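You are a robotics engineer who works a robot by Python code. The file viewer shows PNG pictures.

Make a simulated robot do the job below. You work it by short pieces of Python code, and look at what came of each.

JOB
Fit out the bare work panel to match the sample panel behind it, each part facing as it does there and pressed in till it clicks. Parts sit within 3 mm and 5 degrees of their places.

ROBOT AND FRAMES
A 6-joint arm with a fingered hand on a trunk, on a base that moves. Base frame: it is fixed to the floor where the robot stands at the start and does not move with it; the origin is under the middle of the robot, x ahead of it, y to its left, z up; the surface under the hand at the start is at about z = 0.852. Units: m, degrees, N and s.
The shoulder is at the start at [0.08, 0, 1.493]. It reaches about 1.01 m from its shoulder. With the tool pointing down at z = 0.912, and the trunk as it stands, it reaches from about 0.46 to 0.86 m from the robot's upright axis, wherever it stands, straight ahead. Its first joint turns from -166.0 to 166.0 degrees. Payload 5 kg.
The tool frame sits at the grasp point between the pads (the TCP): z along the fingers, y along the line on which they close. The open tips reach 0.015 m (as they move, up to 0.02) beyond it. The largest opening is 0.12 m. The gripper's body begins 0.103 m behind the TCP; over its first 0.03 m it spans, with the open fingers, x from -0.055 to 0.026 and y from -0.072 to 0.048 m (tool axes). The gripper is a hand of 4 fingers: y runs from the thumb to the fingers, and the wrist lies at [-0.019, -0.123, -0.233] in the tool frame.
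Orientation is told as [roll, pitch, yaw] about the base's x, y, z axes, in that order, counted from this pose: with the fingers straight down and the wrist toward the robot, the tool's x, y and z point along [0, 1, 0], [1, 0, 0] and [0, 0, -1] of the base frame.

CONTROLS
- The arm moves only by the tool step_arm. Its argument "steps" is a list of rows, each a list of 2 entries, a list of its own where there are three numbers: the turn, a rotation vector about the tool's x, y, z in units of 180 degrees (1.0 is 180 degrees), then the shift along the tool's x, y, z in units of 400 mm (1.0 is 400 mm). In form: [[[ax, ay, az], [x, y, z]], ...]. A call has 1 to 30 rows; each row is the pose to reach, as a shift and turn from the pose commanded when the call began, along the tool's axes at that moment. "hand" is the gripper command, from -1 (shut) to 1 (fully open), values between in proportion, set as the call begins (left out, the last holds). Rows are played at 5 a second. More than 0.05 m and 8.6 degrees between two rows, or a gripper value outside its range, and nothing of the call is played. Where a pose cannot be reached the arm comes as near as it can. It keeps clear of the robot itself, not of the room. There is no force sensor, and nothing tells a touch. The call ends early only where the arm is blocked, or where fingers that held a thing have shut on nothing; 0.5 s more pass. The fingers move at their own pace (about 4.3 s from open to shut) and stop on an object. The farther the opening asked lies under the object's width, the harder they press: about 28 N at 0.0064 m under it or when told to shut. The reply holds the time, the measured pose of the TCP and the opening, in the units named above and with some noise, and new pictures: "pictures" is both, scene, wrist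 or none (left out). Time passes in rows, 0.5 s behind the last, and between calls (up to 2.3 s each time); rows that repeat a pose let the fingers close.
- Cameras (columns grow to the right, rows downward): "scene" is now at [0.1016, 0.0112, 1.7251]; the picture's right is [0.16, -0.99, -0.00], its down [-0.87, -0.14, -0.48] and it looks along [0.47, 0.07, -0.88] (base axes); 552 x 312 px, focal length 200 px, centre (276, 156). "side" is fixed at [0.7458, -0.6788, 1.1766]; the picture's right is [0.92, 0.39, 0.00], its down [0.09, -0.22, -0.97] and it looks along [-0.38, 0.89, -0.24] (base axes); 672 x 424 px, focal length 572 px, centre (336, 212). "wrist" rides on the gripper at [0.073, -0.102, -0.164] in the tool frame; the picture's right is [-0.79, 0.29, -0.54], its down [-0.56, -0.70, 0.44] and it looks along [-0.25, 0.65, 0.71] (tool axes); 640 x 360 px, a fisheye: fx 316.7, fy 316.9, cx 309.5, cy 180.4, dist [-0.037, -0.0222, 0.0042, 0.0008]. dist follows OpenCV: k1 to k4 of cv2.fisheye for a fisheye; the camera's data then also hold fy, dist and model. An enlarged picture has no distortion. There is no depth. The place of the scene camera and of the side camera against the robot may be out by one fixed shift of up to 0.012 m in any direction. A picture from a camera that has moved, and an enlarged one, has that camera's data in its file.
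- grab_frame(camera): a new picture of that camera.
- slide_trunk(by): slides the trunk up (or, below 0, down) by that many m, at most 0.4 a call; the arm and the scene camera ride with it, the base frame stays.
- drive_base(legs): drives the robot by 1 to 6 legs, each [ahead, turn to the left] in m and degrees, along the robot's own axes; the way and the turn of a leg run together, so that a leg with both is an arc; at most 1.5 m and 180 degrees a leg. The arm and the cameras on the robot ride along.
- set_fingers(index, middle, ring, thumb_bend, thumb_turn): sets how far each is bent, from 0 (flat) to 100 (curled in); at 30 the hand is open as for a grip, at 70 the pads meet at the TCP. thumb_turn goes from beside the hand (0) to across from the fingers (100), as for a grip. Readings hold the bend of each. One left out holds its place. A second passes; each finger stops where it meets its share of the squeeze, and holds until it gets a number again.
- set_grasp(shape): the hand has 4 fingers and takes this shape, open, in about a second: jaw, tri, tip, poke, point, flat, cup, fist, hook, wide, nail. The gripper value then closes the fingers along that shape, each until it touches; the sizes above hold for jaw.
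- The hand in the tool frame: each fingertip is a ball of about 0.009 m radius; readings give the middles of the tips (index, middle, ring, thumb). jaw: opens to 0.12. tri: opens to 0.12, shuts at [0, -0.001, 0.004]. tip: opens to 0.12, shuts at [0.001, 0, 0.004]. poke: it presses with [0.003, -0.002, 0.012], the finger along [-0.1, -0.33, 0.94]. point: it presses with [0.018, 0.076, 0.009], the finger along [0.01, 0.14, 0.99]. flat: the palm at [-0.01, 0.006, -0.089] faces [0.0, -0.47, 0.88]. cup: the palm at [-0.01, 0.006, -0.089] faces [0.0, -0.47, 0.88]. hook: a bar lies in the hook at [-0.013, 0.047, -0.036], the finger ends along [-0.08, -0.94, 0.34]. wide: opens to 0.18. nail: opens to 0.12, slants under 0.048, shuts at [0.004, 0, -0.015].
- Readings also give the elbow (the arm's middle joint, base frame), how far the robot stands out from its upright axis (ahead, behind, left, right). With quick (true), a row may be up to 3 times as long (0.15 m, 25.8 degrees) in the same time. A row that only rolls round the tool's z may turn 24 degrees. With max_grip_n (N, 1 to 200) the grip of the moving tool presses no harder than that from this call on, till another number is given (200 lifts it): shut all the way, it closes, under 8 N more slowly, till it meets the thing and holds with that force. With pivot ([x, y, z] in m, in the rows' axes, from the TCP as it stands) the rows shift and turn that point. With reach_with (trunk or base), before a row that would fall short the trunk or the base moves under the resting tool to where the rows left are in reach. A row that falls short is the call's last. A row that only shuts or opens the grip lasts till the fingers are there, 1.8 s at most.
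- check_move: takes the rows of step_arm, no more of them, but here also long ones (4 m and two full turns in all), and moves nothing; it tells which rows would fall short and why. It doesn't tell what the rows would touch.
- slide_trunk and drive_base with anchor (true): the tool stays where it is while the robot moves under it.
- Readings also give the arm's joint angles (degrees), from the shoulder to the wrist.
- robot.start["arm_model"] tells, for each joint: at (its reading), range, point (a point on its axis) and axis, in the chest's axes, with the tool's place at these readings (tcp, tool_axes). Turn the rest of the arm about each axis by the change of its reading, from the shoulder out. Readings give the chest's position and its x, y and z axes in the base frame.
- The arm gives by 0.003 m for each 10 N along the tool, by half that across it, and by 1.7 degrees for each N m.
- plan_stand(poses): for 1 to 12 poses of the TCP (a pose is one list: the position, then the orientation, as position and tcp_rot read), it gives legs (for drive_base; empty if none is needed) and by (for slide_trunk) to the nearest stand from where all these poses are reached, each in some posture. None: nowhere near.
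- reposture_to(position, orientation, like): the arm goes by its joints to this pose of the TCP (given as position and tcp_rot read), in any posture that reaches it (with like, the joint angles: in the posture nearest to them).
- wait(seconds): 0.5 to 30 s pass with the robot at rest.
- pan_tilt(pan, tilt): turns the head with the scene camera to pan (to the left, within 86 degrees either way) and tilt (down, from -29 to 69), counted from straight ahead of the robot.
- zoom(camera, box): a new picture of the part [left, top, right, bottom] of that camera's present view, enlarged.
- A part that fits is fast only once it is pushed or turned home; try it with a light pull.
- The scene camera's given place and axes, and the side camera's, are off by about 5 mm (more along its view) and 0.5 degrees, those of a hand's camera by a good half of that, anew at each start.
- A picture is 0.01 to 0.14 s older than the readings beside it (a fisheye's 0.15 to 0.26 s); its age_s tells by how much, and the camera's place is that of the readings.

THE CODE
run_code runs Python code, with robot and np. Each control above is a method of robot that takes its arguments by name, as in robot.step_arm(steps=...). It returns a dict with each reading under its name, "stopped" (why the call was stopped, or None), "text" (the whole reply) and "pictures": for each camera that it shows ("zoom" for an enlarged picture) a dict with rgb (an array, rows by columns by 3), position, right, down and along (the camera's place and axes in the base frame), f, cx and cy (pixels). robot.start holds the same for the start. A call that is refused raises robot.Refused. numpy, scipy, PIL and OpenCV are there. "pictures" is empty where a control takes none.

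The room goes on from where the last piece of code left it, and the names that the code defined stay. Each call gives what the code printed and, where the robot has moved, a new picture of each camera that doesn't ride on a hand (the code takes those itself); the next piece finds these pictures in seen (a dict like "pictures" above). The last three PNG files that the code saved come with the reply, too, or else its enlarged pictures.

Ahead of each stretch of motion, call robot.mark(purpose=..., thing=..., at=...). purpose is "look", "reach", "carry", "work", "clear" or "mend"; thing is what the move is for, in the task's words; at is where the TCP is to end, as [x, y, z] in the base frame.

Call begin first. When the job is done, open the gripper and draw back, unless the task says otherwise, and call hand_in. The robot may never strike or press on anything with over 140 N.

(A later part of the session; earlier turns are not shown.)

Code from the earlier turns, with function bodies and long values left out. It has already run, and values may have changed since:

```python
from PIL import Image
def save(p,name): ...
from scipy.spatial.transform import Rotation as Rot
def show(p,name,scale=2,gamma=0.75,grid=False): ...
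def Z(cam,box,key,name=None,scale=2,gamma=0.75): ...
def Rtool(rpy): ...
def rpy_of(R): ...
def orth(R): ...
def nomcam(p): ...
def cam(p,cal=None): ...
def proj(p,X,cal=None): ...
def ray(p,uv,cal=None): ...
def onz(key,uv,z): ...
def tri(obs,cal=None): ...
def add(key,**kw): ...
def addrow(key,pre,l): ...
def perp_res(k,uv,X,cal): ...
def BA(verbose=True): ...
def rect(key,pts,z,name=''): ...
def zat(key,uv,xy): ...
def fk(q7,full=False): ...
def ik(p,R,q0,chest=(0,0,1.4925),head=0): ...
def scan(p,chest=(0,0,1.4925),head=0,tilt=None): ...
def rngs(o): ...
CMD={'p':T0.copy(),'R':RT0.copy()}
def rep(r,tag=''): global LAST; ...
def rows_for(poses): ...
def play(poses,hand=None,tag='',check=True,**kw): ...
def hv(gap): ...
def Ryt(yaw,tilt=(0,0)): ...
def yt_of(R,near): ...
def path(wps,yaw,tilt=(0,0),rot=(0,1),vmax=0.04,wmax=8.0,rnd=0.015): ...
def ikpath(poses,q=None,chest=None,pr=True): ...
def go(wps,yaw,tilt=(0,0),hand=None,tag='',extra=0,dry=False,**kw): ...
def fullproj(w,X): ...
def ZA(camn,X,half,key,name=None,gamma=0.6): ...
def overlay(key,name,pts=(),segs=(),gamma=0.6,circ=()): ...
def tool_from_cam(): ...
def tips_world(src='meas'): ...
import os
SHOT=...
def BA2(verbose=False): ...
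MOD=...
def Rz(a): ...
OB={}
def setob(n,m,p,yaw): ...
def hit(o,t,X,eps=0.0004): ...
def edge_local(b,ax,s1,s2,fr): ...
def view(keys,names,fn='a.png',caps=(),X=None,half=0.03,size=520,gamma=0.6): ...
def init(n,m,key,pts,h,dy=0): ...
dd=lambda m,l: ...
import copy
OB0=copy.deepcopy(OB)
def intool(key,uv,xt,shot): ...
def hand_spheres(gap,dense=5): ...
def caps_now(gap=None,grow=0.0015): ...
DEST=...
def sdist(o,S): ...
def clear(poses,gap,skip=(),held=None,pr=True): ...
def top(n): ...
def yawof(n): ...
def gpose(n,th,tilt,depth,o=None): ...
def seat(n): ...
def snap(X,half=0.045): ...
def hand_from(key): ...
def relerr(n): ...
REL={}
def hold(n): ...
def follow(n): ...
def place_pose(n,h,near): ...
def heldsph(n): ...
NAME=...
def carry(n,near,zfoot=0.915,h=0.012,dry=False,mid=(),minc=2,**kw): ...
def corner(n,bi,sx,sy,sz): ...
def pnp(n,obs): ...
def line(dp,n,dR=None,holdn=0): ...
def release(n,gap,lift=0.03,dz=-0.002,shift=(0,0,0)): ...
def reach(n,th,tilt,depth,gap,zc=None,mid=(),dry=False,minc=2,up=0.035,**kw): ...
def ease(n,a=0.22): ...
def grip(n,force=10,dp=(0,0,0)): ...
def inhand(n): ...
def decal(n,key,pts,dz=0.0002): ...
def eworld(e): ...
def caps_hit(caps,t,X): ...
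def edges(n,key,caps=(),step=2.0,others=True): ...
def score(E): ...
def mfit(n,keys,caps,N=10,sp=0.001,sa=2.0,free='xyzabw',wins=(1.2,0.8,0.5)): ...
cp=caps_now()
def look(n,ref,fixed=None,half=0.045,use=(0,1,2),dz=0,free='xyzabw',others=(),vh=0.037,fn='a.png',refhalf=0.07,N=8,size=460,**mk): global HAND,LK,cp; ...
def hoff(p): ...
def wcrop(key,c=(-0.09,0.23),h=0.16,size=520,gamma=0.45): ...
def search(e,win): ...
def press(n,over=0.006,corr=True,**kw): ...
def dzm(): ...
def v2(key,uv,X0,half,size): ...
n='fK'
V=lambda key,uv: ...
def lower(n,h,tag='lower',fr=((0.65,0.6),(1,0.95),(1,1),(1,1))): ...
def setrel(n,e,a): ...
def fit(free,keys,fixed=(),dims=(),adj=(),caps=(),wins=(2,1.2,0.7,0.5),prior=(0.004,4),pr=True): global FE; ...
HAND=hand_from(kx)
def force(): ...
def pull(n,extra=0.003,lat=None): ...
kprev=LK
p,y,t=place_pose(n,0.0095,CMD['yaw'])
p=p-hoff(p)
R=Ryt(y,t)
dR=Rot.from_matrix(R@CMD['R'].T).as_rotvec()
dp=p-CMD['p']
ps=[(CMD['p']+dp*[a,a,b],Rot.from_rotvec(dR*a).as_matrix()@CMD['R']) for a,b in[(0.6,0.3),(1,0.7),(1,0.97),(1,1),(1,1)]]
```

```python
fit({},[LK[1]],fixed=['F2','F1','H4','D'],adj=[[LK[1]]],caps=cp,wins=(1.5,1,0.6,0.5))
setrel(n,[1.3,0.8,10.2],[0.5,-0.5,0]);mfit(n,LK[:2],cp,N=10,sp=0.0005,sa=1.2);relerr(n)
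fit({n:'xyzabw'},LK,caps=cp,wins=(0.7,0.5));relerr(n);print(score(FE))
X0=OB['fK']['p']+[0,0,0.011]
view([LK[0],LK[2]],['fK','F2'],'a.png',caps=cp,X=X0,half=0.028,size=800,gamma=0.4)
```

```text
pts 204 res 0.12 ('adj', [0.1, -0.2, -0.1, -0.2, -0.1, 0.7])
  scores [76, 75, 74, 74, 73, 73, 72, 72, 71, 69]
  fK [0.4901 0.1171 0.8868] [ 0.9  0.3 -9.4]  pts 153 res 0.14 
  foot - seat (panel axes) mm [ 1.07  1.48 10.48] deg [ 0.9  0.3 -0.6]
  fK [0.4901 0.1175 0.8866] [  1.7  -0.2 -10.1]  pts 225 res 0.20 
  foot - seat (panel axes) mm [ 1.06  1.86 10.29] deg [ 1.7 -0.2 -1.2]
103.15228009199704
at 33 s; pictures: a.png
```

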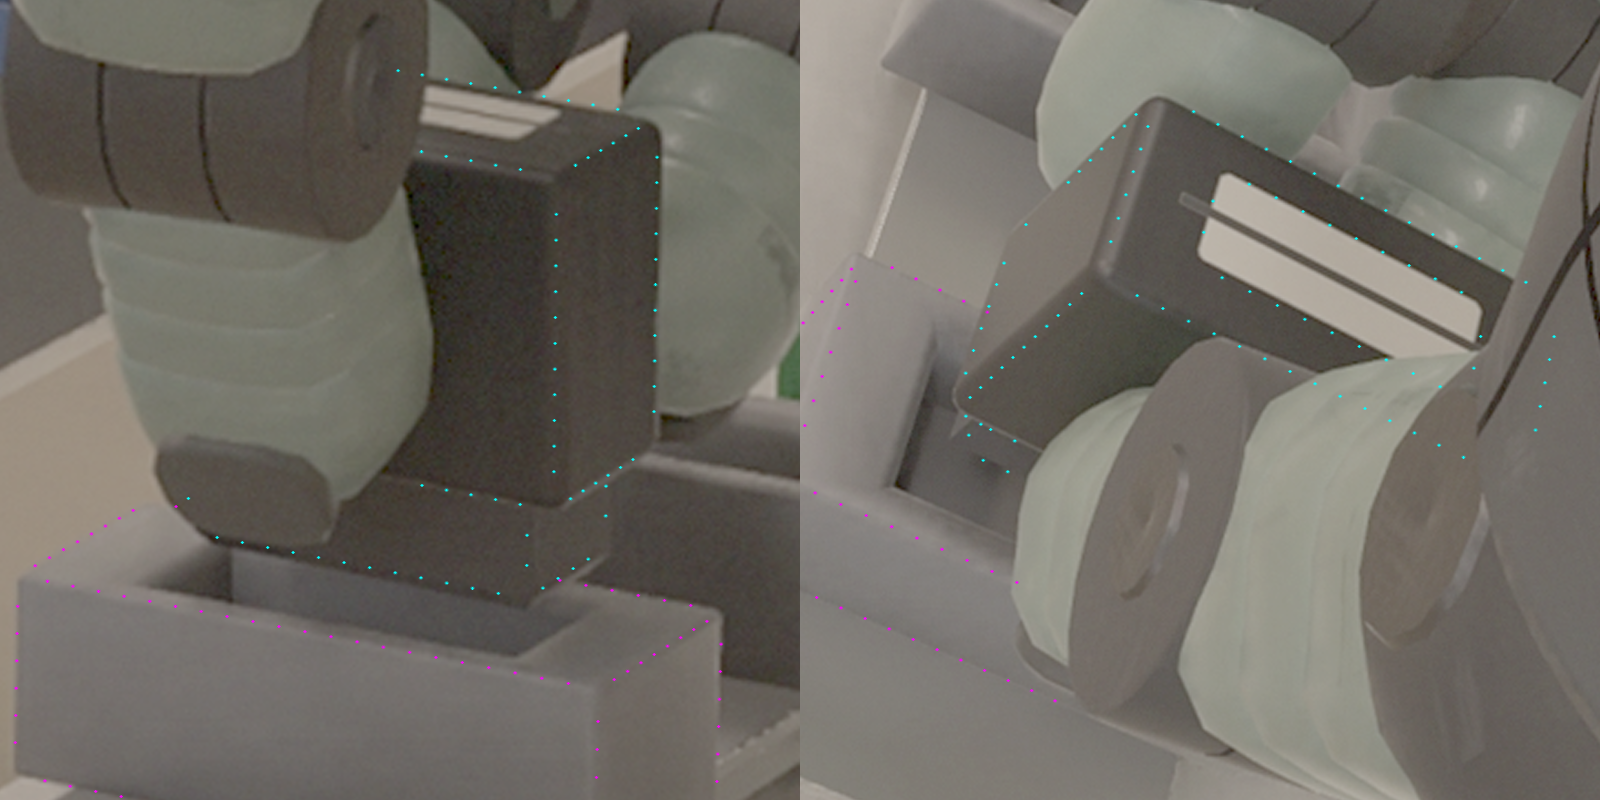

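```python
MOD['fuse'][1]=[26.8,11.5,0.7,8,0.3]
def press(n,over=0.009,lean=0.19,**kw):
    hold(n);p,y,t=place_pose(n,0,CMD['yaw']);R=Ryt(y,t);dR=Rot.from_matrix(R@CMD['R'].T).as_rotvec();d=p-CMD['p'];h=-d[2];d[2]=0
    rad=np.r_[p[:2]/np.linalg.norm(p[:2]),0]
    hs=[max(h-0.001,0.009)] if h>0.009 else [h]
    if h>0.0115: hs=[h-0.0015,0.0098]
    hs+=[x for x in(0.0075,0.005,0.002,-0.002,-0.0055) if x<hs[-1] and x>-over]+[-over*0.92,-over,-over]
    robot.mark(purpose='work',thing=NAME[n],at=p.tolist())
    play([(p+[0,0,x]+rad*lean*max(0,0.002-x)*over/(over+0.002),R) for x in hs],tag='press '+n,**kw);CMD['yaw']=y;force()
    global NEUT;NEUT=p
    setrel(n,[0,0,max(0,(dzm()-over)*1000+0.7)],[0,0,0])
setrel(n,[0.8,1.1,10.2],[1.0,0.2,-0.8])
press(n,0.0095)
look('fK',(0.51,0.14,0.884),others=['F2'],vh=0.03,dz=dzm())
```

```text
press fK t 35.3 stopped None | cmd [0.4913 0.1162 0.8883] [ 5.4 -2.6 77.1] | meas-cmd mm [-0.5 -0.   7.6] fk-cmd [-0.8  0.6  8.9] [5.1, -2.6, 77.3] gap 0.0096
   q [3.0, 6.0, 0.0, 95.3, 40.1, -96.6, -72.1] chest [-0.0013, -0.0001, 1.4931] bend [68.0, 68.0, 100.0, 66.0, 100.0] tips [[11.9, 11.4, 4.6], [-11.9, 13.4, 4.1], [-33.1, -5.4, -76.7], [1.0, -16.2, 3.4]]
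  sway mm [-2.2 -0.6]
  pts 185 res 0.06 ('adj', [1.6, 0.7, -0.2, 0.3, -1.5, -2.8])
  hand-cmd mm [-1.57 -0.04 10.66] rot [-0.1  -0.27  0.15]
  scores [85, 85, 82, 79, 77, 77, 75, 60]
  fK [0.4888 0.1153 0.8777] [-0.4 -0.7 -7.6]  pts 180 res 0.15 
  foot - seat (panel axes) mm [ 0.07 -0.51  1.43] deg [-0.4 -0.7  1.3]
  in hand [-1.1 -2.  21.2] [176.6   5.5 174.8]
at 35 s; pictures: scene, side, a.png
```

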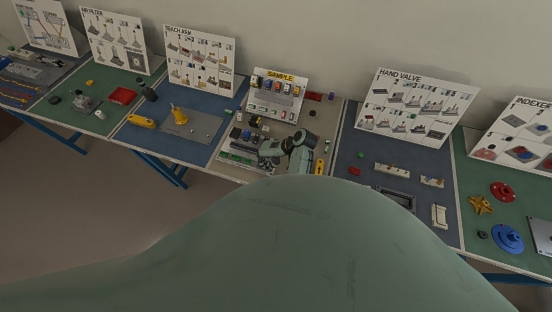

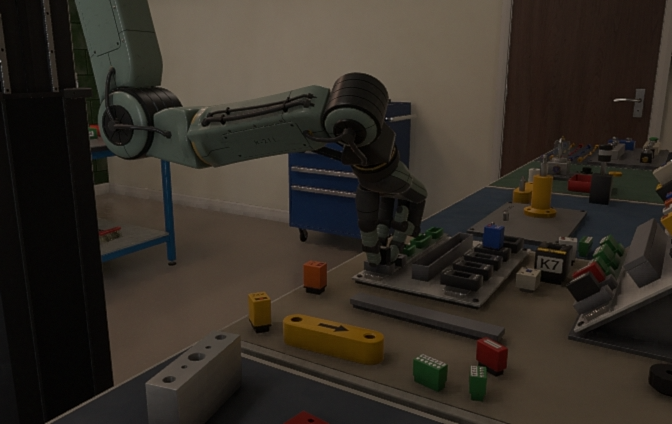

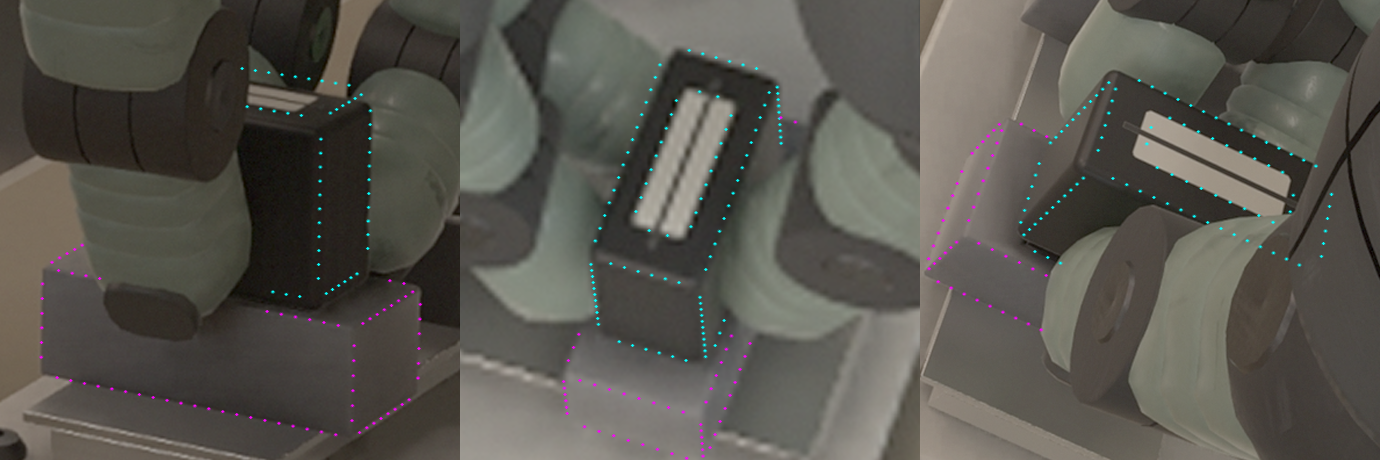

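```python
setrel(n,[0,0,0.2],[0,0,0]);mfit(n,LK[:2],cp,N=5,sp=0.0005,sa=1);relerr(n);kprev=LK
def pull(n,up=0.003,more=0):
    p0=CMD['p'].copy();R=CMD['R'];ps=[]
    if more: p0=p0-[0,0,more];ps=[(p0,R)]*2
    tgt=NEUT+[0,0,up];robot.mark(purpose='work',thing=NAME[n],at=tgt.tolist())
    play(ps+[(p0+(tgt-p0)*s,R) for s in(0.5,0.9,1,1)],tag='pull '+n);force()
def cmp_side(keys,n,fn='b.png',half=0.022):
    Image.fromarray(np.hstack([view([k],[DEST.get(n,'K7')],None,caps=cp,X=seat(n)['p']+[0.004,0,0.018],half=half,size=400,gamma=0.45) for k in keys])).save(fn)
pull(n,0.0025,more=0.002);setrel(n,[0,0,0.2],[0,0,0])
look('fK',(0.51,0.14,0.884),others=['F2'],vh=0.03,sp=0.0006,sa=1,dz=dzm(),fn=None)
cmp_side([kprev[0],LK[0]],n,'a.png')
```

```text
scores [63, 60, 59, 59, 59]
  fK [0.4892 0.1135 0.8761] [ -3.7  -1.7 -10.1]  pts 124 res 0.11 
  foot - seat (panel axes) mm [ 0.76 -2.15 -0.16] deg [-3.7 -1.7 -1.3]
pull fK t 36.6 stopped None | cmd [0.4896 0.1158 0.9003] [ 5.4 -2.6 77.1] | meas-cmd mm [ 0.1 -0.4 -1.9] fk-cmd [ 0.  -0.4 -0.6] [5.2, -2.4, 77.1] gap 0.0091
   q [3.1, 5.8, 0.0, 96.1, 40.0, -97.1, -71.6] chest [0.0005, -0.0001, 1.4935] bend [68.0, 67.0, 100.0, 66.0, 100.0] tips [[11.7, 11.6, 4.3], [-11.0, 12.5, 4.5], [-33.1, -5.4, -76.7], [1.0, -16.2, 3.4]]
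  sway mm [0.7 0.2]
  pts 167 res 0.10 ('adj', [-0.4, -0.5, -0.3, 0.2, 0.3, 0.6])
  hand-cmd mm [-0.08  0.32 -2.51] rot [-0.29 -0.05  0.03]
  scores [97, 92, 91, 91, 90, 88, 87, 66]
  fK [0.4886 0.115  0.8764] [-1.1  0.3 -9.2]  pts 196 res 0.09 
  foot - seat (panel axes) mm [-0.08 -0.81  0.12] deg [-1.1  0.3 -0.4]
  in hand [-1.3 -2.2 21.3] [176.2   4.8 176.4]
at 37 s; pictures: scene, side, a.png
```

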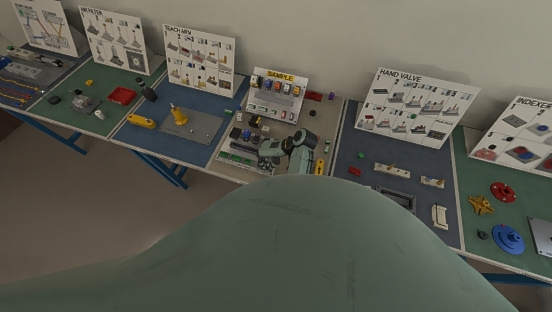

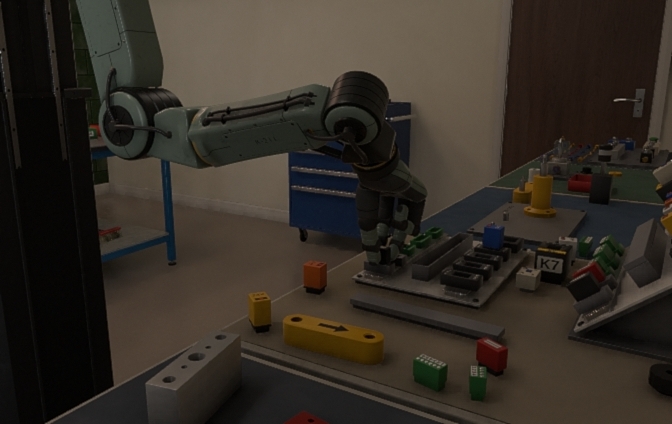

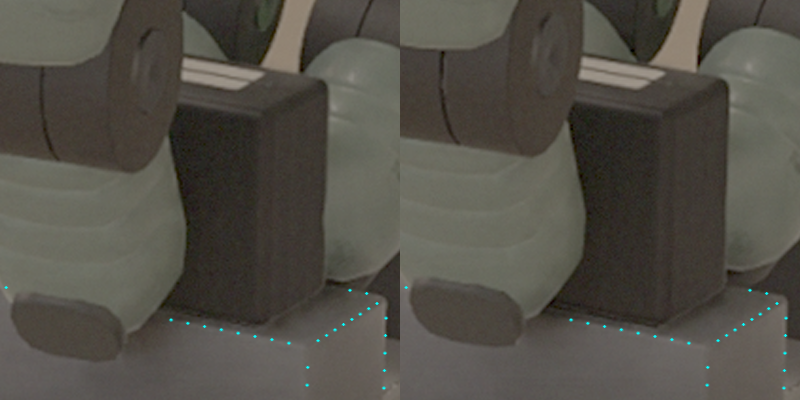

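```python
k1=LK
play([(CMD['p']+[0,0,0.0015],CMD['R'])]*2,tag='pull');force()
look('fK',(0.51,0.14,0.884),others=['F2'],vh=0.03,sp=0.0006,sa=1,dz=dzm(),fn=None)
cmp_side([k1[0],LK[0]],n,'a.png')
```

```text
pull t 37.1 stopped None | cmd [0.4896 0.1158 0.9018] [ 5.4 -2.6 77.1] | meas-cmd mm [ 1.   0.4 -1.4] fk-cmd [ 0.1 -0.1 -0.7] [5.3, -2.6, 77.1] gap 0.009
   q [3.1, 5.8, 0.0, 96.3, 40.1, -97.2, -71.6] chest [0.0005, -0.0001, 1.4936] bend [68.0, 67.0, 100.0, 66.0, 100.0] tips [[11.7, 11.6, 4.3], [-11.0, 12.5, 4.5], [-33.1, -5.4, -76.7], [1.0, -16.2, 3.4]]
  sway mm [0.8 0.2]
  pts 173 res 0.11 ('adj', [-0.7, -0.8, -0.5, -0.5, 1.0, 1.4])
  hand-cmd mm [-0.16  0.13 -3.28] rot [-0.33 -0.04 -0.01]
  scores [104, 104, 104, 103, 103, 98, 80, 74]
  fK [0.4876 0.1142 0.8763] [-3.9  1.  -8.7]  pts 180 res 0.11 
  foot - seat (panel axes) mm [-0.93 -1.76 -0.01] deg [-3.9  1.   0.2]
  in hand [-0.7 -3.  22.2] [173.4   4.1 175.8]
at 37 s; pictures: scene, side, a.png
```

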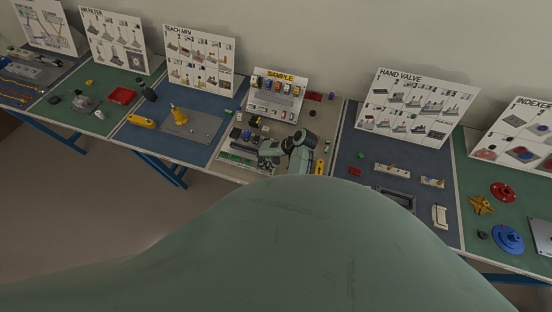

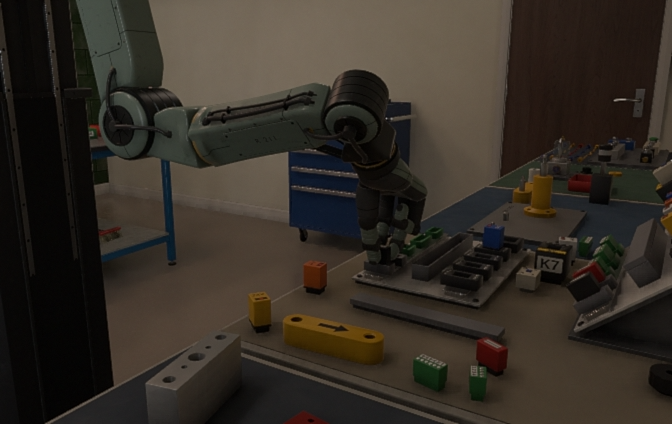

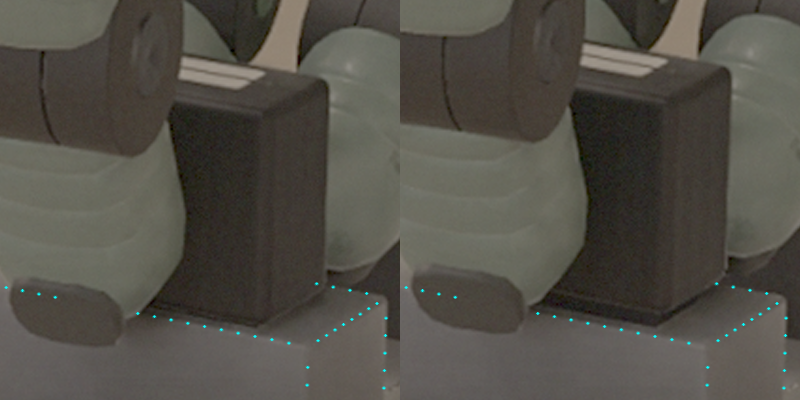

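```python
k1=LK
robot.mark(purpose='mend',thing='black fuse',at=(CMD['p']-[0,0,0.002]).tolist())
play([(CMD['p']-[0,0,0.002],CMD['R'])]*2,hand=hv(0.023),tag='loosen');force()
setrel(n,[0,0,1],[0,0,0])
look('fK',(0.51,0.14,0.884),others=['F2'],vh=0.03,sp=0.0006,sa=1,fn='b.png')
cmp_side([k1[0],LK[0]],n,'a.png')
```

```text
loosen t 38.0 stopped None | cmd [0.4896 0.1158 0.8998] [ 5.4 -2.6 77.1] | meas-cmd mm [0.8 0.5 1.1] fk-cmd [0.9 0.4 0.9] [5.2, -2.6, 77.1] gap 0.0148
   q [3.1, 5.8, 0.0, 96.3, 40.1, -97.2, -71.6] chest [0.001, 0.0004, 1.493] bend [66.0, 65.0, 100.0, 64.0, 100.0] tips [[12.5, 14.3, 4.5], [-11.2, 16.4, 4.2], [-33.1, -5.4, -76.7], [-0.6, -19.1, 3.1]]
  sway mm [0. 0.]
  pts 168 res 0.11 ('adj', [-0.2, -0.4, -0.5, 0.5, -0.2, 0.5])
  hand-cmd mm [ 0.02  0.66 -0.1 ] rot [-0.13 -0.17  0.02]
  scores [101, 100, 100, 99, 99, 98, 98, 98]
  fK [0.4883 0.1163 0.8777] [ 1.   0.5 -8.7]  pts 210 res 0.16 
  foot - seat (panel axes) mm [-0.54  0.46  1.36] deg [1.  0.5 0.2]
  in hand [-0.8 -1.4 22. ] [178.1   4.4 175.8]
at 38 s; pictures: scene, side, b.png, a.png
```

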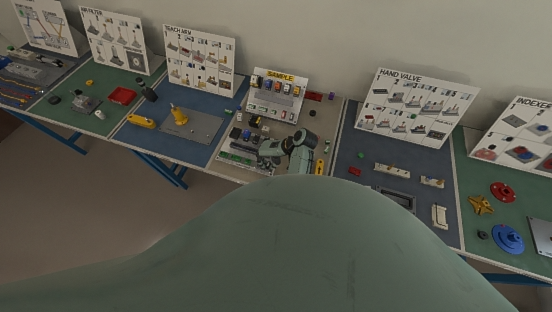

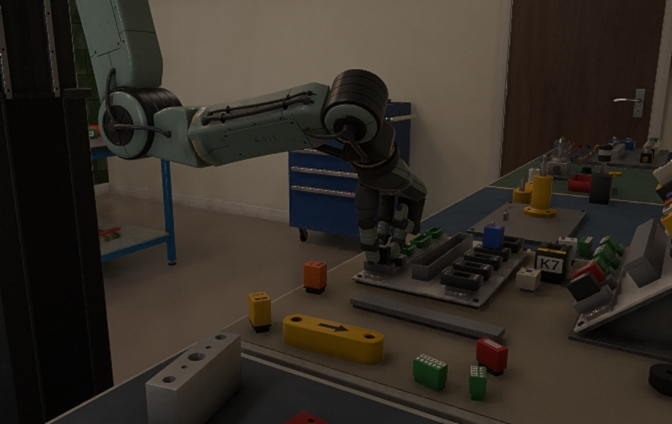

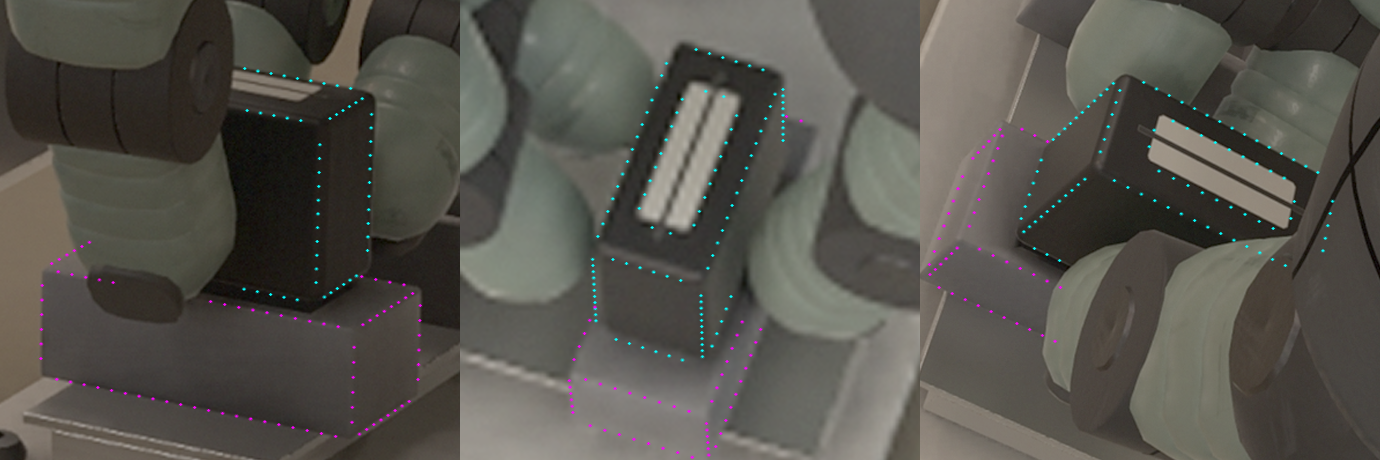

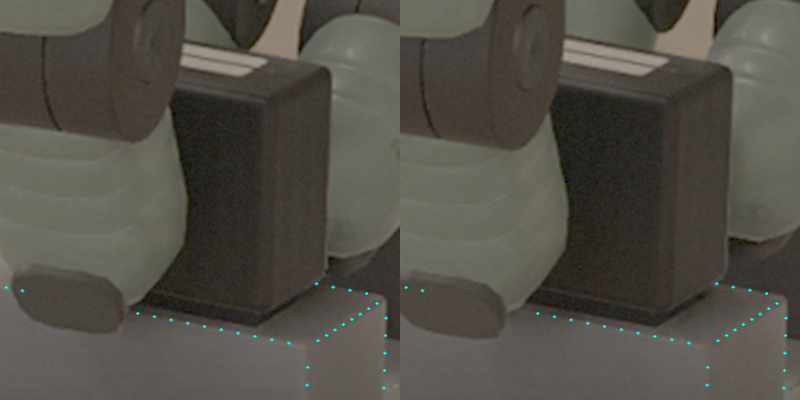

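```python
robot.mark(purpose='work',thing='black fuse',at=(CMD['p']-[0,0,0.0014]).tolist())
play([(CMD['p'],CMD['R'])],hand=-1,max_grip_n=22,tag='regrip')
NEUT=CMD['p']-[0,0,0.0014];rad=np.r_[NEUT[:2]/np.linalg.norm(NEUT[:2]),0]
play([(NEUT+rad*0.15*x-[0,0,x],CMD['R']) for x in(0.003,0.007,0.011,0.0145,0.016,0.016)],tag='press');force()
setrel(n,[0,0,0],[0,0,0])
look('fK',(0.51,0.14,0.884),others=['F2'],vh=0.03,sp=0.0006,sa=1,fn=None,dz=dzm());k1=LK
pull(n,0.0045)
look('fK',(0.51,0.14,0.884),others=['F2'],vh=0.03,sp=0.0008,sa=1,fn=None,dz=dzm())
cmp_side([k1[0],LK[0]],n,'a.png');os.remove('b.png')
```

```text
regrip t 39.6 stopped None | cmd [0.4896 0.1158 0.8998] [ 5.4 -2.6 77.1] | meas-cmd mm [0.8 0.1 0.5] fk-cmd [ 0.2 -0.   0.4] [5.3, -2.5, 77.2] gap 0.0087
   q [3.2, 5.8, 0.0, 96.2, 40.1, -97.3, -71.6] chest [0.0008, 0.0008, 1.493] bend [68.0, 67.0, 99.0, 66.0, 100.0] tips [[11.3, 11.6, 4.9], [-9.2, 12.9, 4.6], [-33.3, -7.4, -71.9], [1.3, -14.7, 2.9]]
press t 40.9 stopped None | cmd [0.4919 0.1164 0.8824] [ 5.4 -2.6 77.1] | meas-cmd mm [-1.9  0.4 13.7] fk-cmd [-2.1 -1.  14.4] [5.1, -2.8, 77.4] gap 0.0095
   q [3.1, 6.2, 0.0, 94.8, 40.2, -96.3, -72.5] chest [-0.0054, -0.0014, 1.4929] bend [68.0, 68.0, 100.0, 66.0, 100.0] tips [[11.3, 11.6, 4.9], [-10.4, 13.7, 3.8], [-33.3, -4.2, -77.8], [1.4, -15.2, 3.0]]
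  sway mm [-5.7 -1.3]
  pts 204 res 0.04 ('adj', [-0.4, -0.2, 0.3, -0.5, 0.2, -0.4])
  hand-cmd mm [-0.99 -0.35 13.56] rot [ 0.04 -0.46  0.19]
  scores [116, 115, 115, 113, 113, 112, 112, 95]
  fK [0.4889 0.1144 0.8763] [ -2.5  -0.1 -10.3]  pts 202 res 0.10 
  foot - seat (panel axes) mm [ 0.33 -1.33  0.02] deg [-2.5 -0.1 -1.4]
  in hand [-0.1 -2.9 19.6] [174.6   4.9 177.6]
pull fK t 41.9 stopped None | cmd [0.4896 0.1158 0.9029] [ 5.4 -2.6 77.1] | meas-cmd mm [-1.2  0.1 -2.9] fk-cmd [ 0.5  0.8 -2.7] [5.3, -2.4, 77.2] gap 0.0082
   q [3.1, 5.8, 0.0, 96.4, 40.1, -97.4, -71.5] chest [0.0015, 0.0009, 1.4921] bend [68.0, 67.0, 100.0, 66.0, 100.0] tips [[11.3, 11.6, 4.9], [-10.0, 12.8, 5.1], [-33.3, -4.2, -77.8], [-0.4, -16.6, 3.8]]
  sway mm [0.8 0.2]
  pts 159 res 0.10 ('adj', [-0.6, -0.8, -0.3, -0.1, 0.6, 0.9])
  hand-cmd mm [-0.19  0.19 -4.01] rot [-0.25 -0.03  0.03]
  scores [97, 95, 94, 93, 93, 93, 87, 86]
  fK [0.4886 0.1142 0.8769] [ -3.    0.6 -10.2]  pts 190 res 0.13 
  foot - seat (panel axes) mm [ 0.08 -1.6   0.64] deg [-3.   0.6 -1.3]
  in hand [-1.7 -2.8 21.8] [174.4   4.6 177.3]
at 42 s; pictures: scene, side, a.png
```

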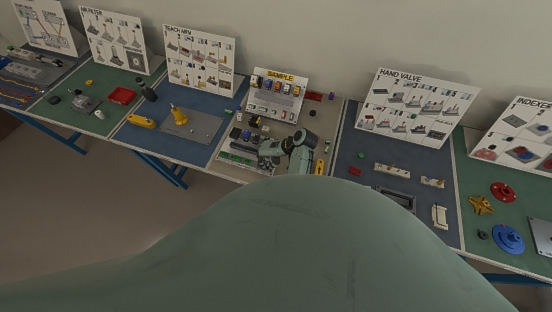

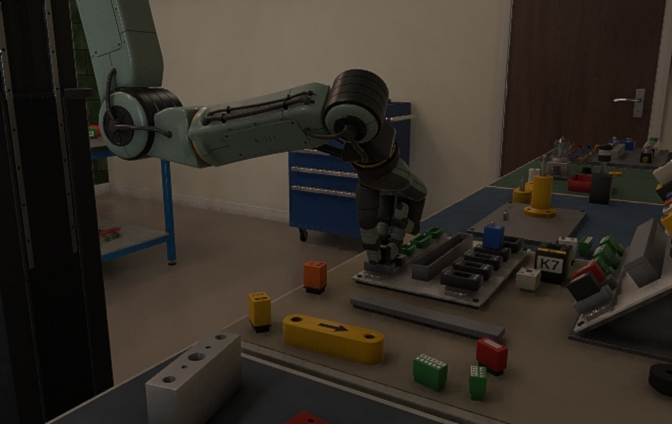

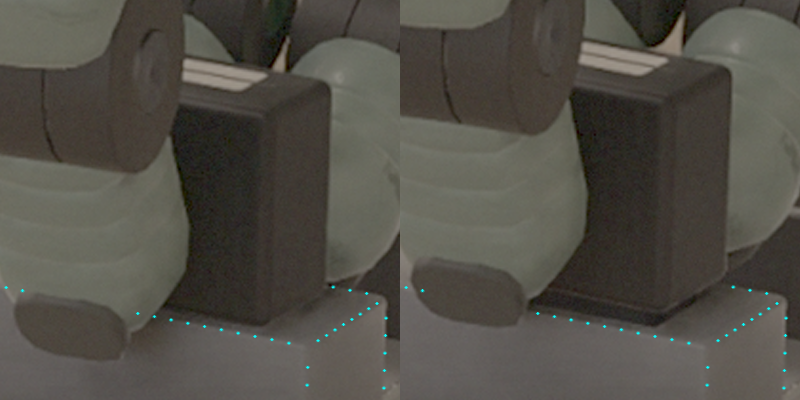

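```python
robot.mark(purpose='mend',thing='black fuse',at=(NEUT+[0,0,0.009]).tolist())
play([(NEUT+[0,0,z],CMD['R']) for z in(0.008,0.0098,0.0098,0.0098)],tag='lift clear',max_grip_n=14);force()
setrel(n,[0,0,9],[0,0,0])
look('fK',(0.51,0.14,0.884),others=['F2'],vh=0.03,use=(0,1),N=12)
```

```text
lift clear t 42.9 stopped None | cmd [0.4896 0.1158 0.9082] [ 5.4 -2.6 77.1] | meas-cmd mm [-0.7  0.9  1.9] fk-cmd [-1.9 -0.3  0.3] [5.3, -2.5, 77.1] gap 0.0087
   q [3.1, 5.9, 0.0, 97.6, 40.2, -98.3, -70.6] chest [-0.0015, -0.0003, 1.4923] bend [67.0, 68.0, 100.0, 66.0, 100.0] tips [[11.3, 11.6, 4.9], [-11.5, 12.8, 5.0], [-33.3, -4.2, -77.8], [0.5, -16.3, 2.9]]
  sway mm [-0.2 -0.1]
  pts 192 res 0.09 ('adj', [-0.3, -0.1, 0.5, 0.1, -0.3, 0.2])
  hand-cmd mm [-0.44  0.52  0.08] rot [-0.19 -0.17  0.02]
  scores [74, 74, 73, 73, 73, 73, 73, 63, 61, 56, 56, 38]
  fK [0.4882 0.1157 0.8865] [  0.4   1.2 -12. ]  pts 143 res 0.11 
  foot - seat (panel axes) mm [-0.51 -0.2  10.2 ] deg [ 0.4  1.2 -3.1]
  in hand [-1.2 -1.8 21.7] [177.8   3.9 179.1]
at 43 s; pictures: scene, side, a.png
```

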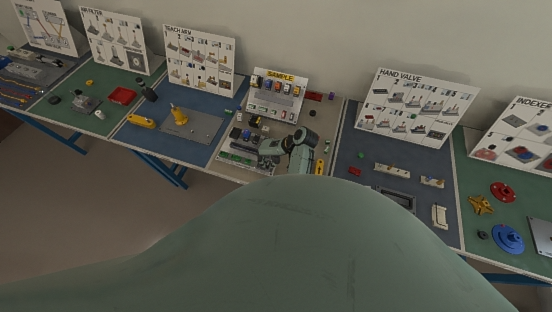

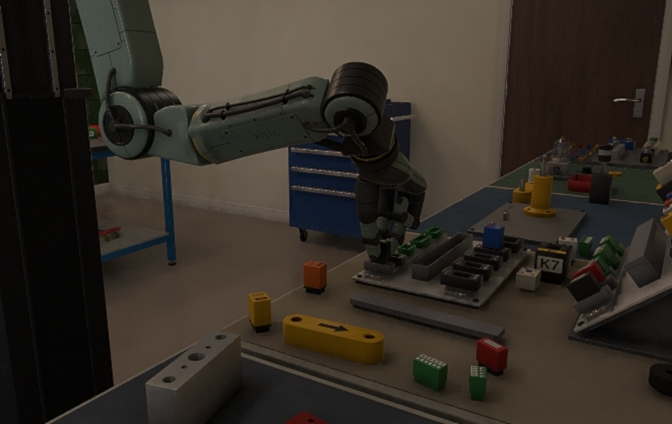

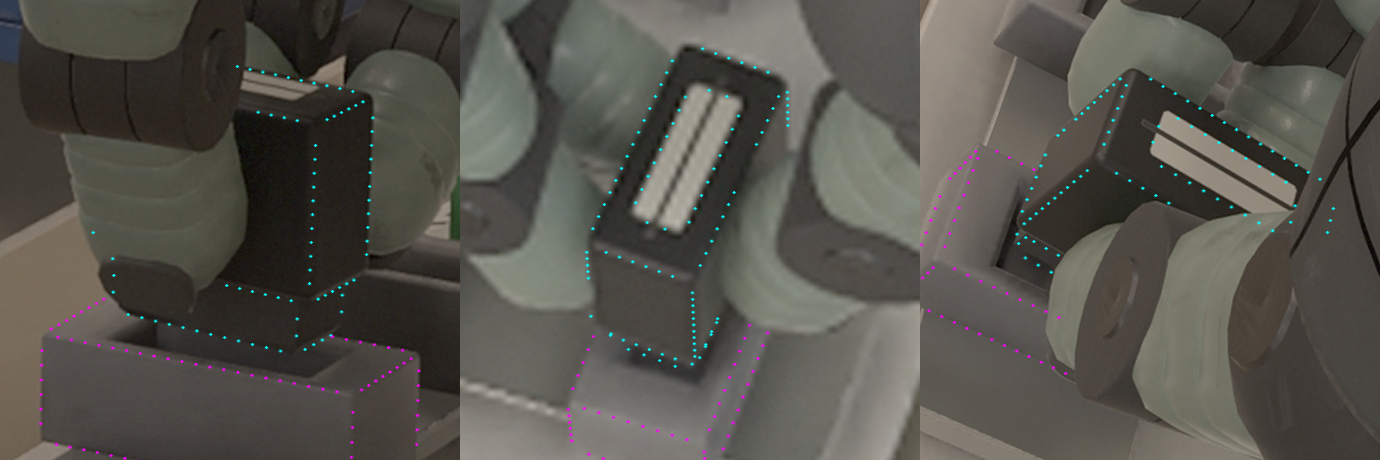

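```python
setrel(n,[-0.4,0.0,10.2],[0.2,1.0,-2.7])
press(n,0.012,lean=0.16)
setrel(n,[0,0,0],[0,0,0]);K=snap(seat(n)['p']+[0,0,0.016]);cp=caps_now();mfit(n,K[:2],cp,N=6,sp=0.001,sa=1);relerr(n)
if abs(OB[n]['p'][2]-seat(n)['p'][2])<0.0005:
    pull(n,0.0012);K2=snap(seat(n)['p']+[0,0,0.016]);cmp_side([K[0],K2[0]],n,'a.png')
else: cmp_side([K[0]],n,'a.png')
```

```text
press fK t 44.8 stopped None | cmd [0.4915 0.1164 0.886 ] [ 4.4 -2.4 79.8] | meas-cmd mm [-1.8 -0.1 11.1] fk-cmd [-1.7 -0.2 10.3] [4.1, -2.5, 80.0] gap 0.0109
   q [2.7, 6.5, 0.0, 94.6, 40.0, -97.3, -74.6] chest [-0.0035, -0.0012, 1.4929] bend [68.0, 68.0, 100.0, 65.0, 100.0] tips [[11.3, 11.6, 4.9], [-11.5, 12.8, 4.3], [-33.3, -4.2, -77.8], [0.5, -16.3, 2.9]]
  sway mm [-4.4 -0.9]
  scores [65, 65, 63, 60, 60, 59]
  fK [0.4891 0.1141 0.876 ] [ -3.1  -1.7 -10.1]  pts 129 res 0.12 
  foot - seat (panel axes) mm [ 0.58 -1.67 -0.31] deg [-3.1 -1.7 -1.2]
pull fK t 45.7 stopped None | cmd [0.4896 0.1159 0.8992] [ 4.4 -2.4 79.8] | meas-cmd mm [ 1.  -0.  -0.7] fk-cmd [-0.1 -0.3 -0.8] [4.4, -2.3, 79.7] gap 0.01
   q [2.8, 6.1, 0.0, 95.8, 39.9, -97.9, -74.0] chest [0.0009, -0.0002, 1.4927] bend [67.0, 68.0, 100.0, 66.0, 100.0] tips [[11.3, 11.6, 4.9], [-11.5, 12.8, 4.3], [-33.3, -4.2, -77.8], [0.5, -16.3, 2.9]]
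  sway mm [0.5 0.2]
at 46 s; pictures: scene, side, a.png
```

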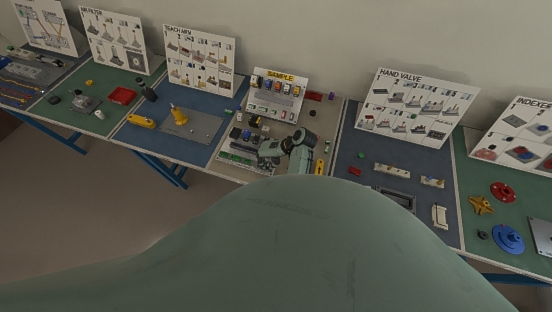

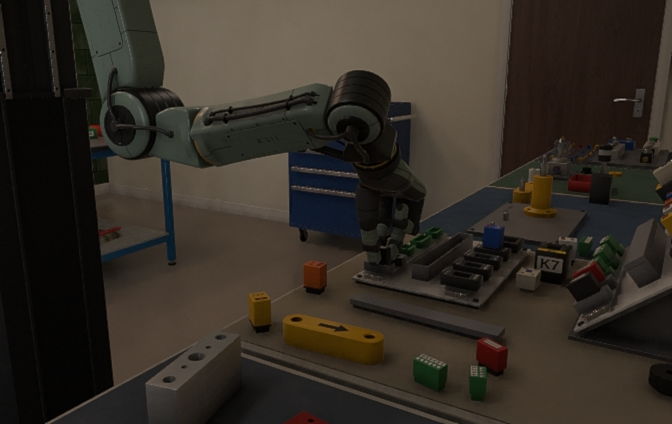

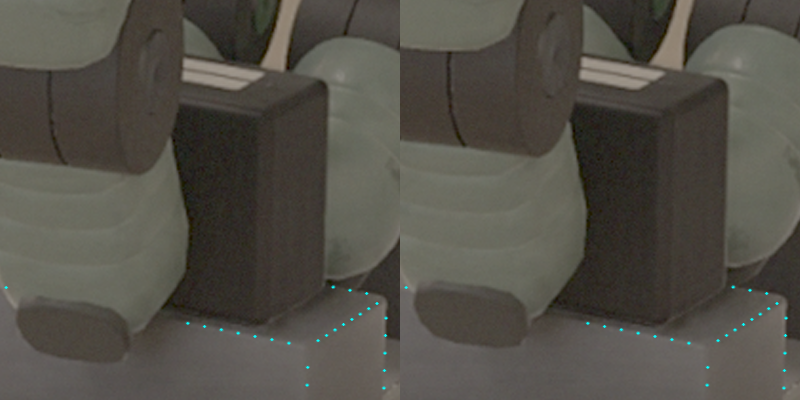

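```python
setrel('fK',[0,-0.3,0],[0,0,0])
for tl_ in[(-3,0),(0,0)]:
    for dpt in(0.009,0.011):
        for g in(0.013,0.021): print(tl_,dpt,g,end=' ');clear([gpose('fR',77,tl_,dpt,seat('fR'))],g,skip=['F1'])
release('fK',0.029,lift=0.03,dz=-0.001)
HOFF=hoff(OB['fR']['p'])
if reach('fR',yawof('fR')+87,(-1.5,0),0.0105,0.029,zc=0.925):
    look('fR',(0.64,-0.03,0.87),free=None,fixed=['cover','fR','P6','P4','R4'])
    K=snap(seat('fK')['p']+[0,0,0.016]);fit({},[K[1]],fixed=['F2','F1','H4','D'],adj=[[K[1]]],wins=(1,0.6,0.5));mfit('fK',K[:2],(),N=6,sp=0.0006,sa=1);relerr('fK');view(K[:2],['fK','F2'],'b.png',half=0.03,size=400)
```

```text
(-3, 0) 0.009 0.013 clearance mm [('fK', 0.4), ('F2', 14.7), ('H4', 22.9), ('plate', 27.3), ('D', 29.2)]
(-3, 0) 0.009 0.021 clearance mm [('fK', -1.6), ('F2', 11.5), ('H4', 20.7), ('plate', 27.1), ('D', 29.0)]
(-3, 0) 0.011 0.013 clearance mm [('fK', -1.2), ('F2', 13.5), ('H4', 21.3), ('plate', 25.3), ('D', 28.6)]
(-3, 0) 0.011 0.021 clearance mm [('fK', -2.7), ('F2', 10.2), ('H4', 19.5), ('plate', 25.1), ('D', 28.4)]
(0, 0) 0.009 0.013 clearance mm [('fK', 2.3), ('F2', 15.2), ('H4', 21.5), ('plate', 27.4), ('D', 29.0)]
(0, 0) 0.009 0.021 clearance mm [('fK', -0.4), ('F2', 12.2), ('H4', 19.7), ('plate', 27.4), ('D', 28.7)]
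(0, 0) 0.011 0.013 clearance mm [('fK', 0.7), ('F2', 14.0), ('H4', 19.8), ('plate', 25.4), ('D', 28.4)]
(0, 0) 0.011 0.021 clearance mm [('fK', -1.1), ('F2', 10.9), ('H4', 18.1), ('plate', 25.4), ('D', 28.1)]
release fK t 47.2 stopped None | cmd [0.4896 0.1159 0.9282] [ 4.4 -2.4 79.8] | meas-cmd mm [-0.7  0.1  0.7] fk-cmd [0.1 0.1 0.1] [4.2, -2.3, 79.7] gap 0.0274
   q [2.8, 6.6, 0.0, 100.2, 40.5, -101.5, -70.8] chest [0.0008, -0.0001, 1.4926] bend [60.0, 60.0, 96.0, 61.0, 100.0] tips [[11.7, 22.8, 5.4], [-10.6, 24.3, 4.5], [-33.2, -7.8, -67.1], [0.6, -24.6, 4.3]]
17 rows; margins [14, 14, 15, 16, 17, 18, 20, 21, 23, 25, 27, 29, 31, 35, 37, 38, 38] q end [ 21.  31.   0.  57.  38. -77. -78.]
every row is in reach
fingertips at the last pose, as now bent (base frame): [[0.691, -0.071, 0.874], [0.709, -0.084, 0.874], [0.705, -0.124, 0.945], [0.669, -0.114, 0.874]]
clearance mm [('fR', 5.2), ('fK', 7.7), ('table', 11.2), ('P4', 12.8), ('P6', 20.6)]
at fR t 50.8 stopped None | cmd [ 0.6852 -0.0956  0.8778] [ 0.  -1.5 51.3] | meas-cmd mm [-1.2 -0.3  1.1] fk-cmd [ 0.1 -0.4  1.3] [0.2, -1.7, 51.4] gap 0.0275
   q [21.2, 30.6, 0.0, 56.9, 37.6, -77.3, -77.7] chest [0.0009, -0.0002, 1.4926] bend [60.0, 60.0, 95.0, 60.0, 100.0] tips [[11.7, 22.8, 5.4], [-10.6, 24.3, 4.5], [-33.4, -7.7, -65.0], [0.4, -25.5, 4.0]]
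  pts 252 res 0.11 ('adj', [0.3, 0.2, 0.7, 0.6, -0.3, -1.8])
  hand-cmd mm [ 0.21 -0.27  1.78] rot [ 0.1   0.1  -0.08]
  in hand [-0.6  0.5 27.3] [178.5   0.1 176.9]
  pts 288 res 0.12 ('adj', [-0.0, -0.1, -0.1, -0.1, -0.1, 0.4])
  scores [91, 90, 90, 90, 90, 89]
  fK [0.4887 0.1163 0.8761] [ 1.2  0.2 -8.8]  pts 192 res 0.15 
  foot - seat (panel axes) mm [-0.19  0.48 -0.15] deg [1.2 0.2 0.1]
at 51 s; pictures: scene, side, a.png, b.png
```

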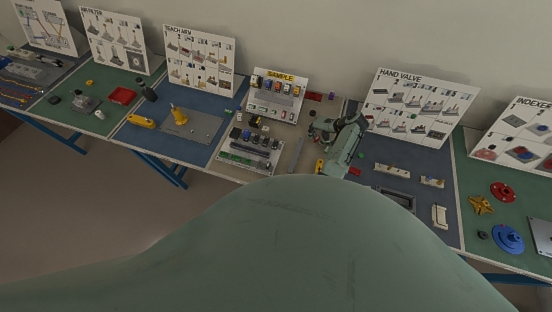

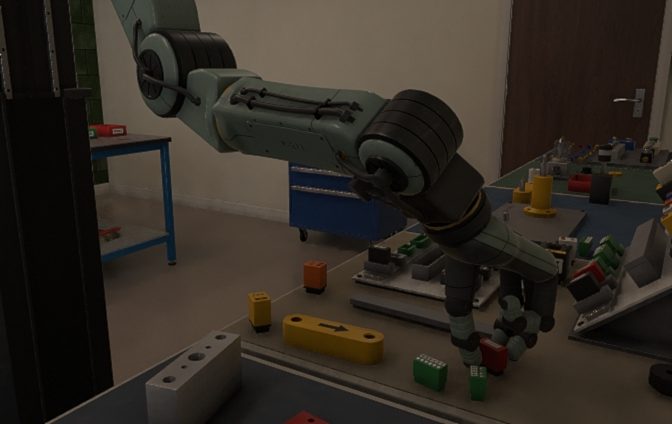

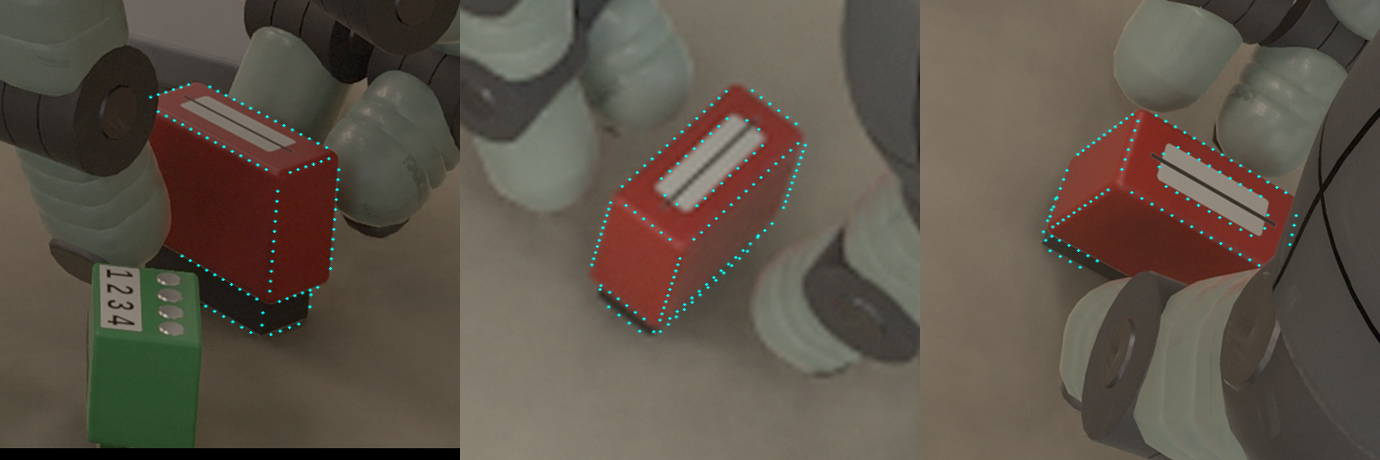

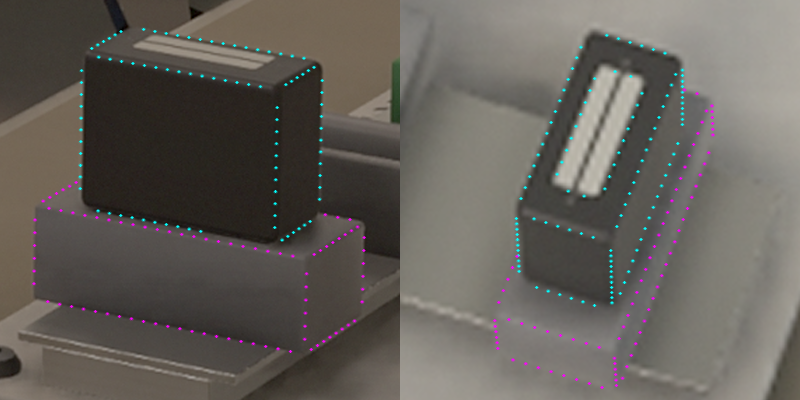

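```python
setrel('fK',[0,0,0],[0,0,0]);n='fR'
pg,Rg=gpose('fR',CMD['yaw'],(2,0),0.0098);pg=pg-[0.0003,-0.0002,0]
play([(pg,Rg)]*2,hand=-1,max_grip_n=12,tag='grip fR')
look('fR',(0.64,-0.03,0.87),fixed=['cover','P6','P4','R4'],vh=0.045,size=520);X0=OB[n]['p']+OB[n]['R']@[0,0,top(n)*0.4];os.remove('b.png')
```

```text
grip fR t 51.7 stopped None | cmd [ 0.6859 -0.0951  0.8786] [ 0.   2.  51.3] | meas-cmd mm [-1.7 -0.6  0.6] fk-cmd [0.4 0.2 1.2] [0.0, 1.9, 51.3] gap 0.0071
   q [19.7, 31.2, 0.0, 57.2, 33.8, -77.8, -75.2] chest [0.0006, -0.0006, 1.4926] bend [66.0, 66.0, 95.0, 66.0, 100.0] tips [[13.1, 11.6, 6.0], [-11.0, 14.7, 5.0], [-33.4, -7.7, -65.0], [-0.5, -17.9, 3.7]]
  pts 78 res 0.15 ('adj', [-0.1, -0.6, 0.1, -0.9, 0.9, -0.9])
  hand-cmd mm [-0.42 -0.65 -0.24] rot [-0.03 -0.04 -0.01]
  scores [97, 96, 89, 85, 65, 56, 56, 51]
  fR [ 0.686  -0.0984  0.8521] [ -3.2  -4.2 -37.2]  pts 162 res 0.11 
  in hand [-2.  -0.9 26.2] [178.8   4.2 178.7]
at 52 s; pictures: scene, side, a.png
```

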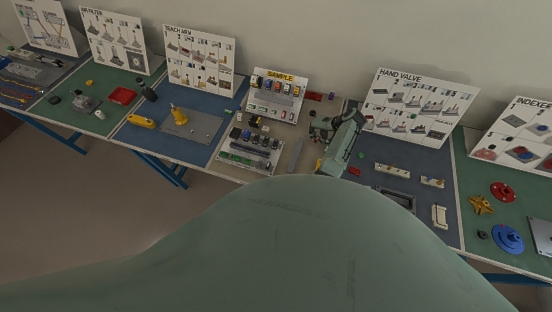

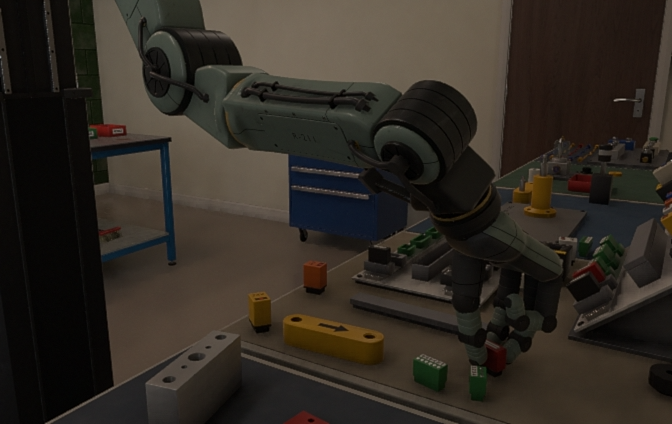

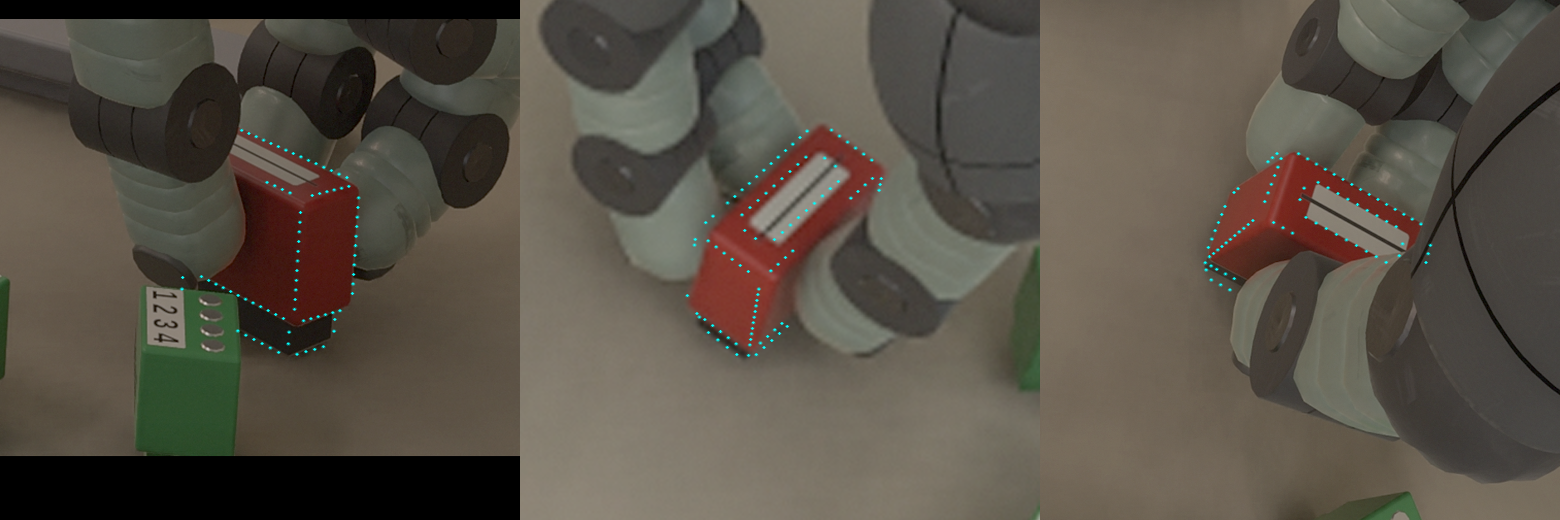

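```python
d_,s_,w_=LK;V=lambda key,uv:v2(key,uv,X0,0.045,520)
SHOT[9]=dict(p=CMD['p'].copy(),R=CMD['R'].copy());print('thumb IP',intool(d_,V(d_,(205,125)),-0.011,9),intool(s_,V(s_,(365,292)),0.0115,9),'mid DIP',intool(d_,V(d_,(478,160)),-0.0225,9),'idx DIP',intool(s_,V(s_,(103,172)),0.0225,9));SHOT.pop(9)
OB[n]=copy.deepcopy(OB0[n]);OB[n]['R']=Rz(-30);OB[n]['p']=OB[n]['p']-CMD['R'][:,1]*[0.002,0.002,0]
mfit(n,LK[:2],cp,N=16);inhand(n)
view(LK,[n],'a.png',caps=cp,X=X0,half=0.035,size=400)
```

```text
thumb IP [-11.  -28.1 -22.3] [ 11.5 -29.7 -19.1] mid DIP [-22.5  27.6  -9.5] idx DIP [ 22.5  18.5 -14.2]
  scores [80, 80, 80, 80, 80, 79, 78, 78, 78, 77, 76, 67, 58, 42, 40, 27]
  fR [ 0.685  -0.0971  0.8523] [  0.1   0.2 -33.5]  pts 146 res 0.09 
  in hand [-0.4 -0.5 26. ] [-177.9   -0.1  174.8]
at 52 s; pictures: a.png
```

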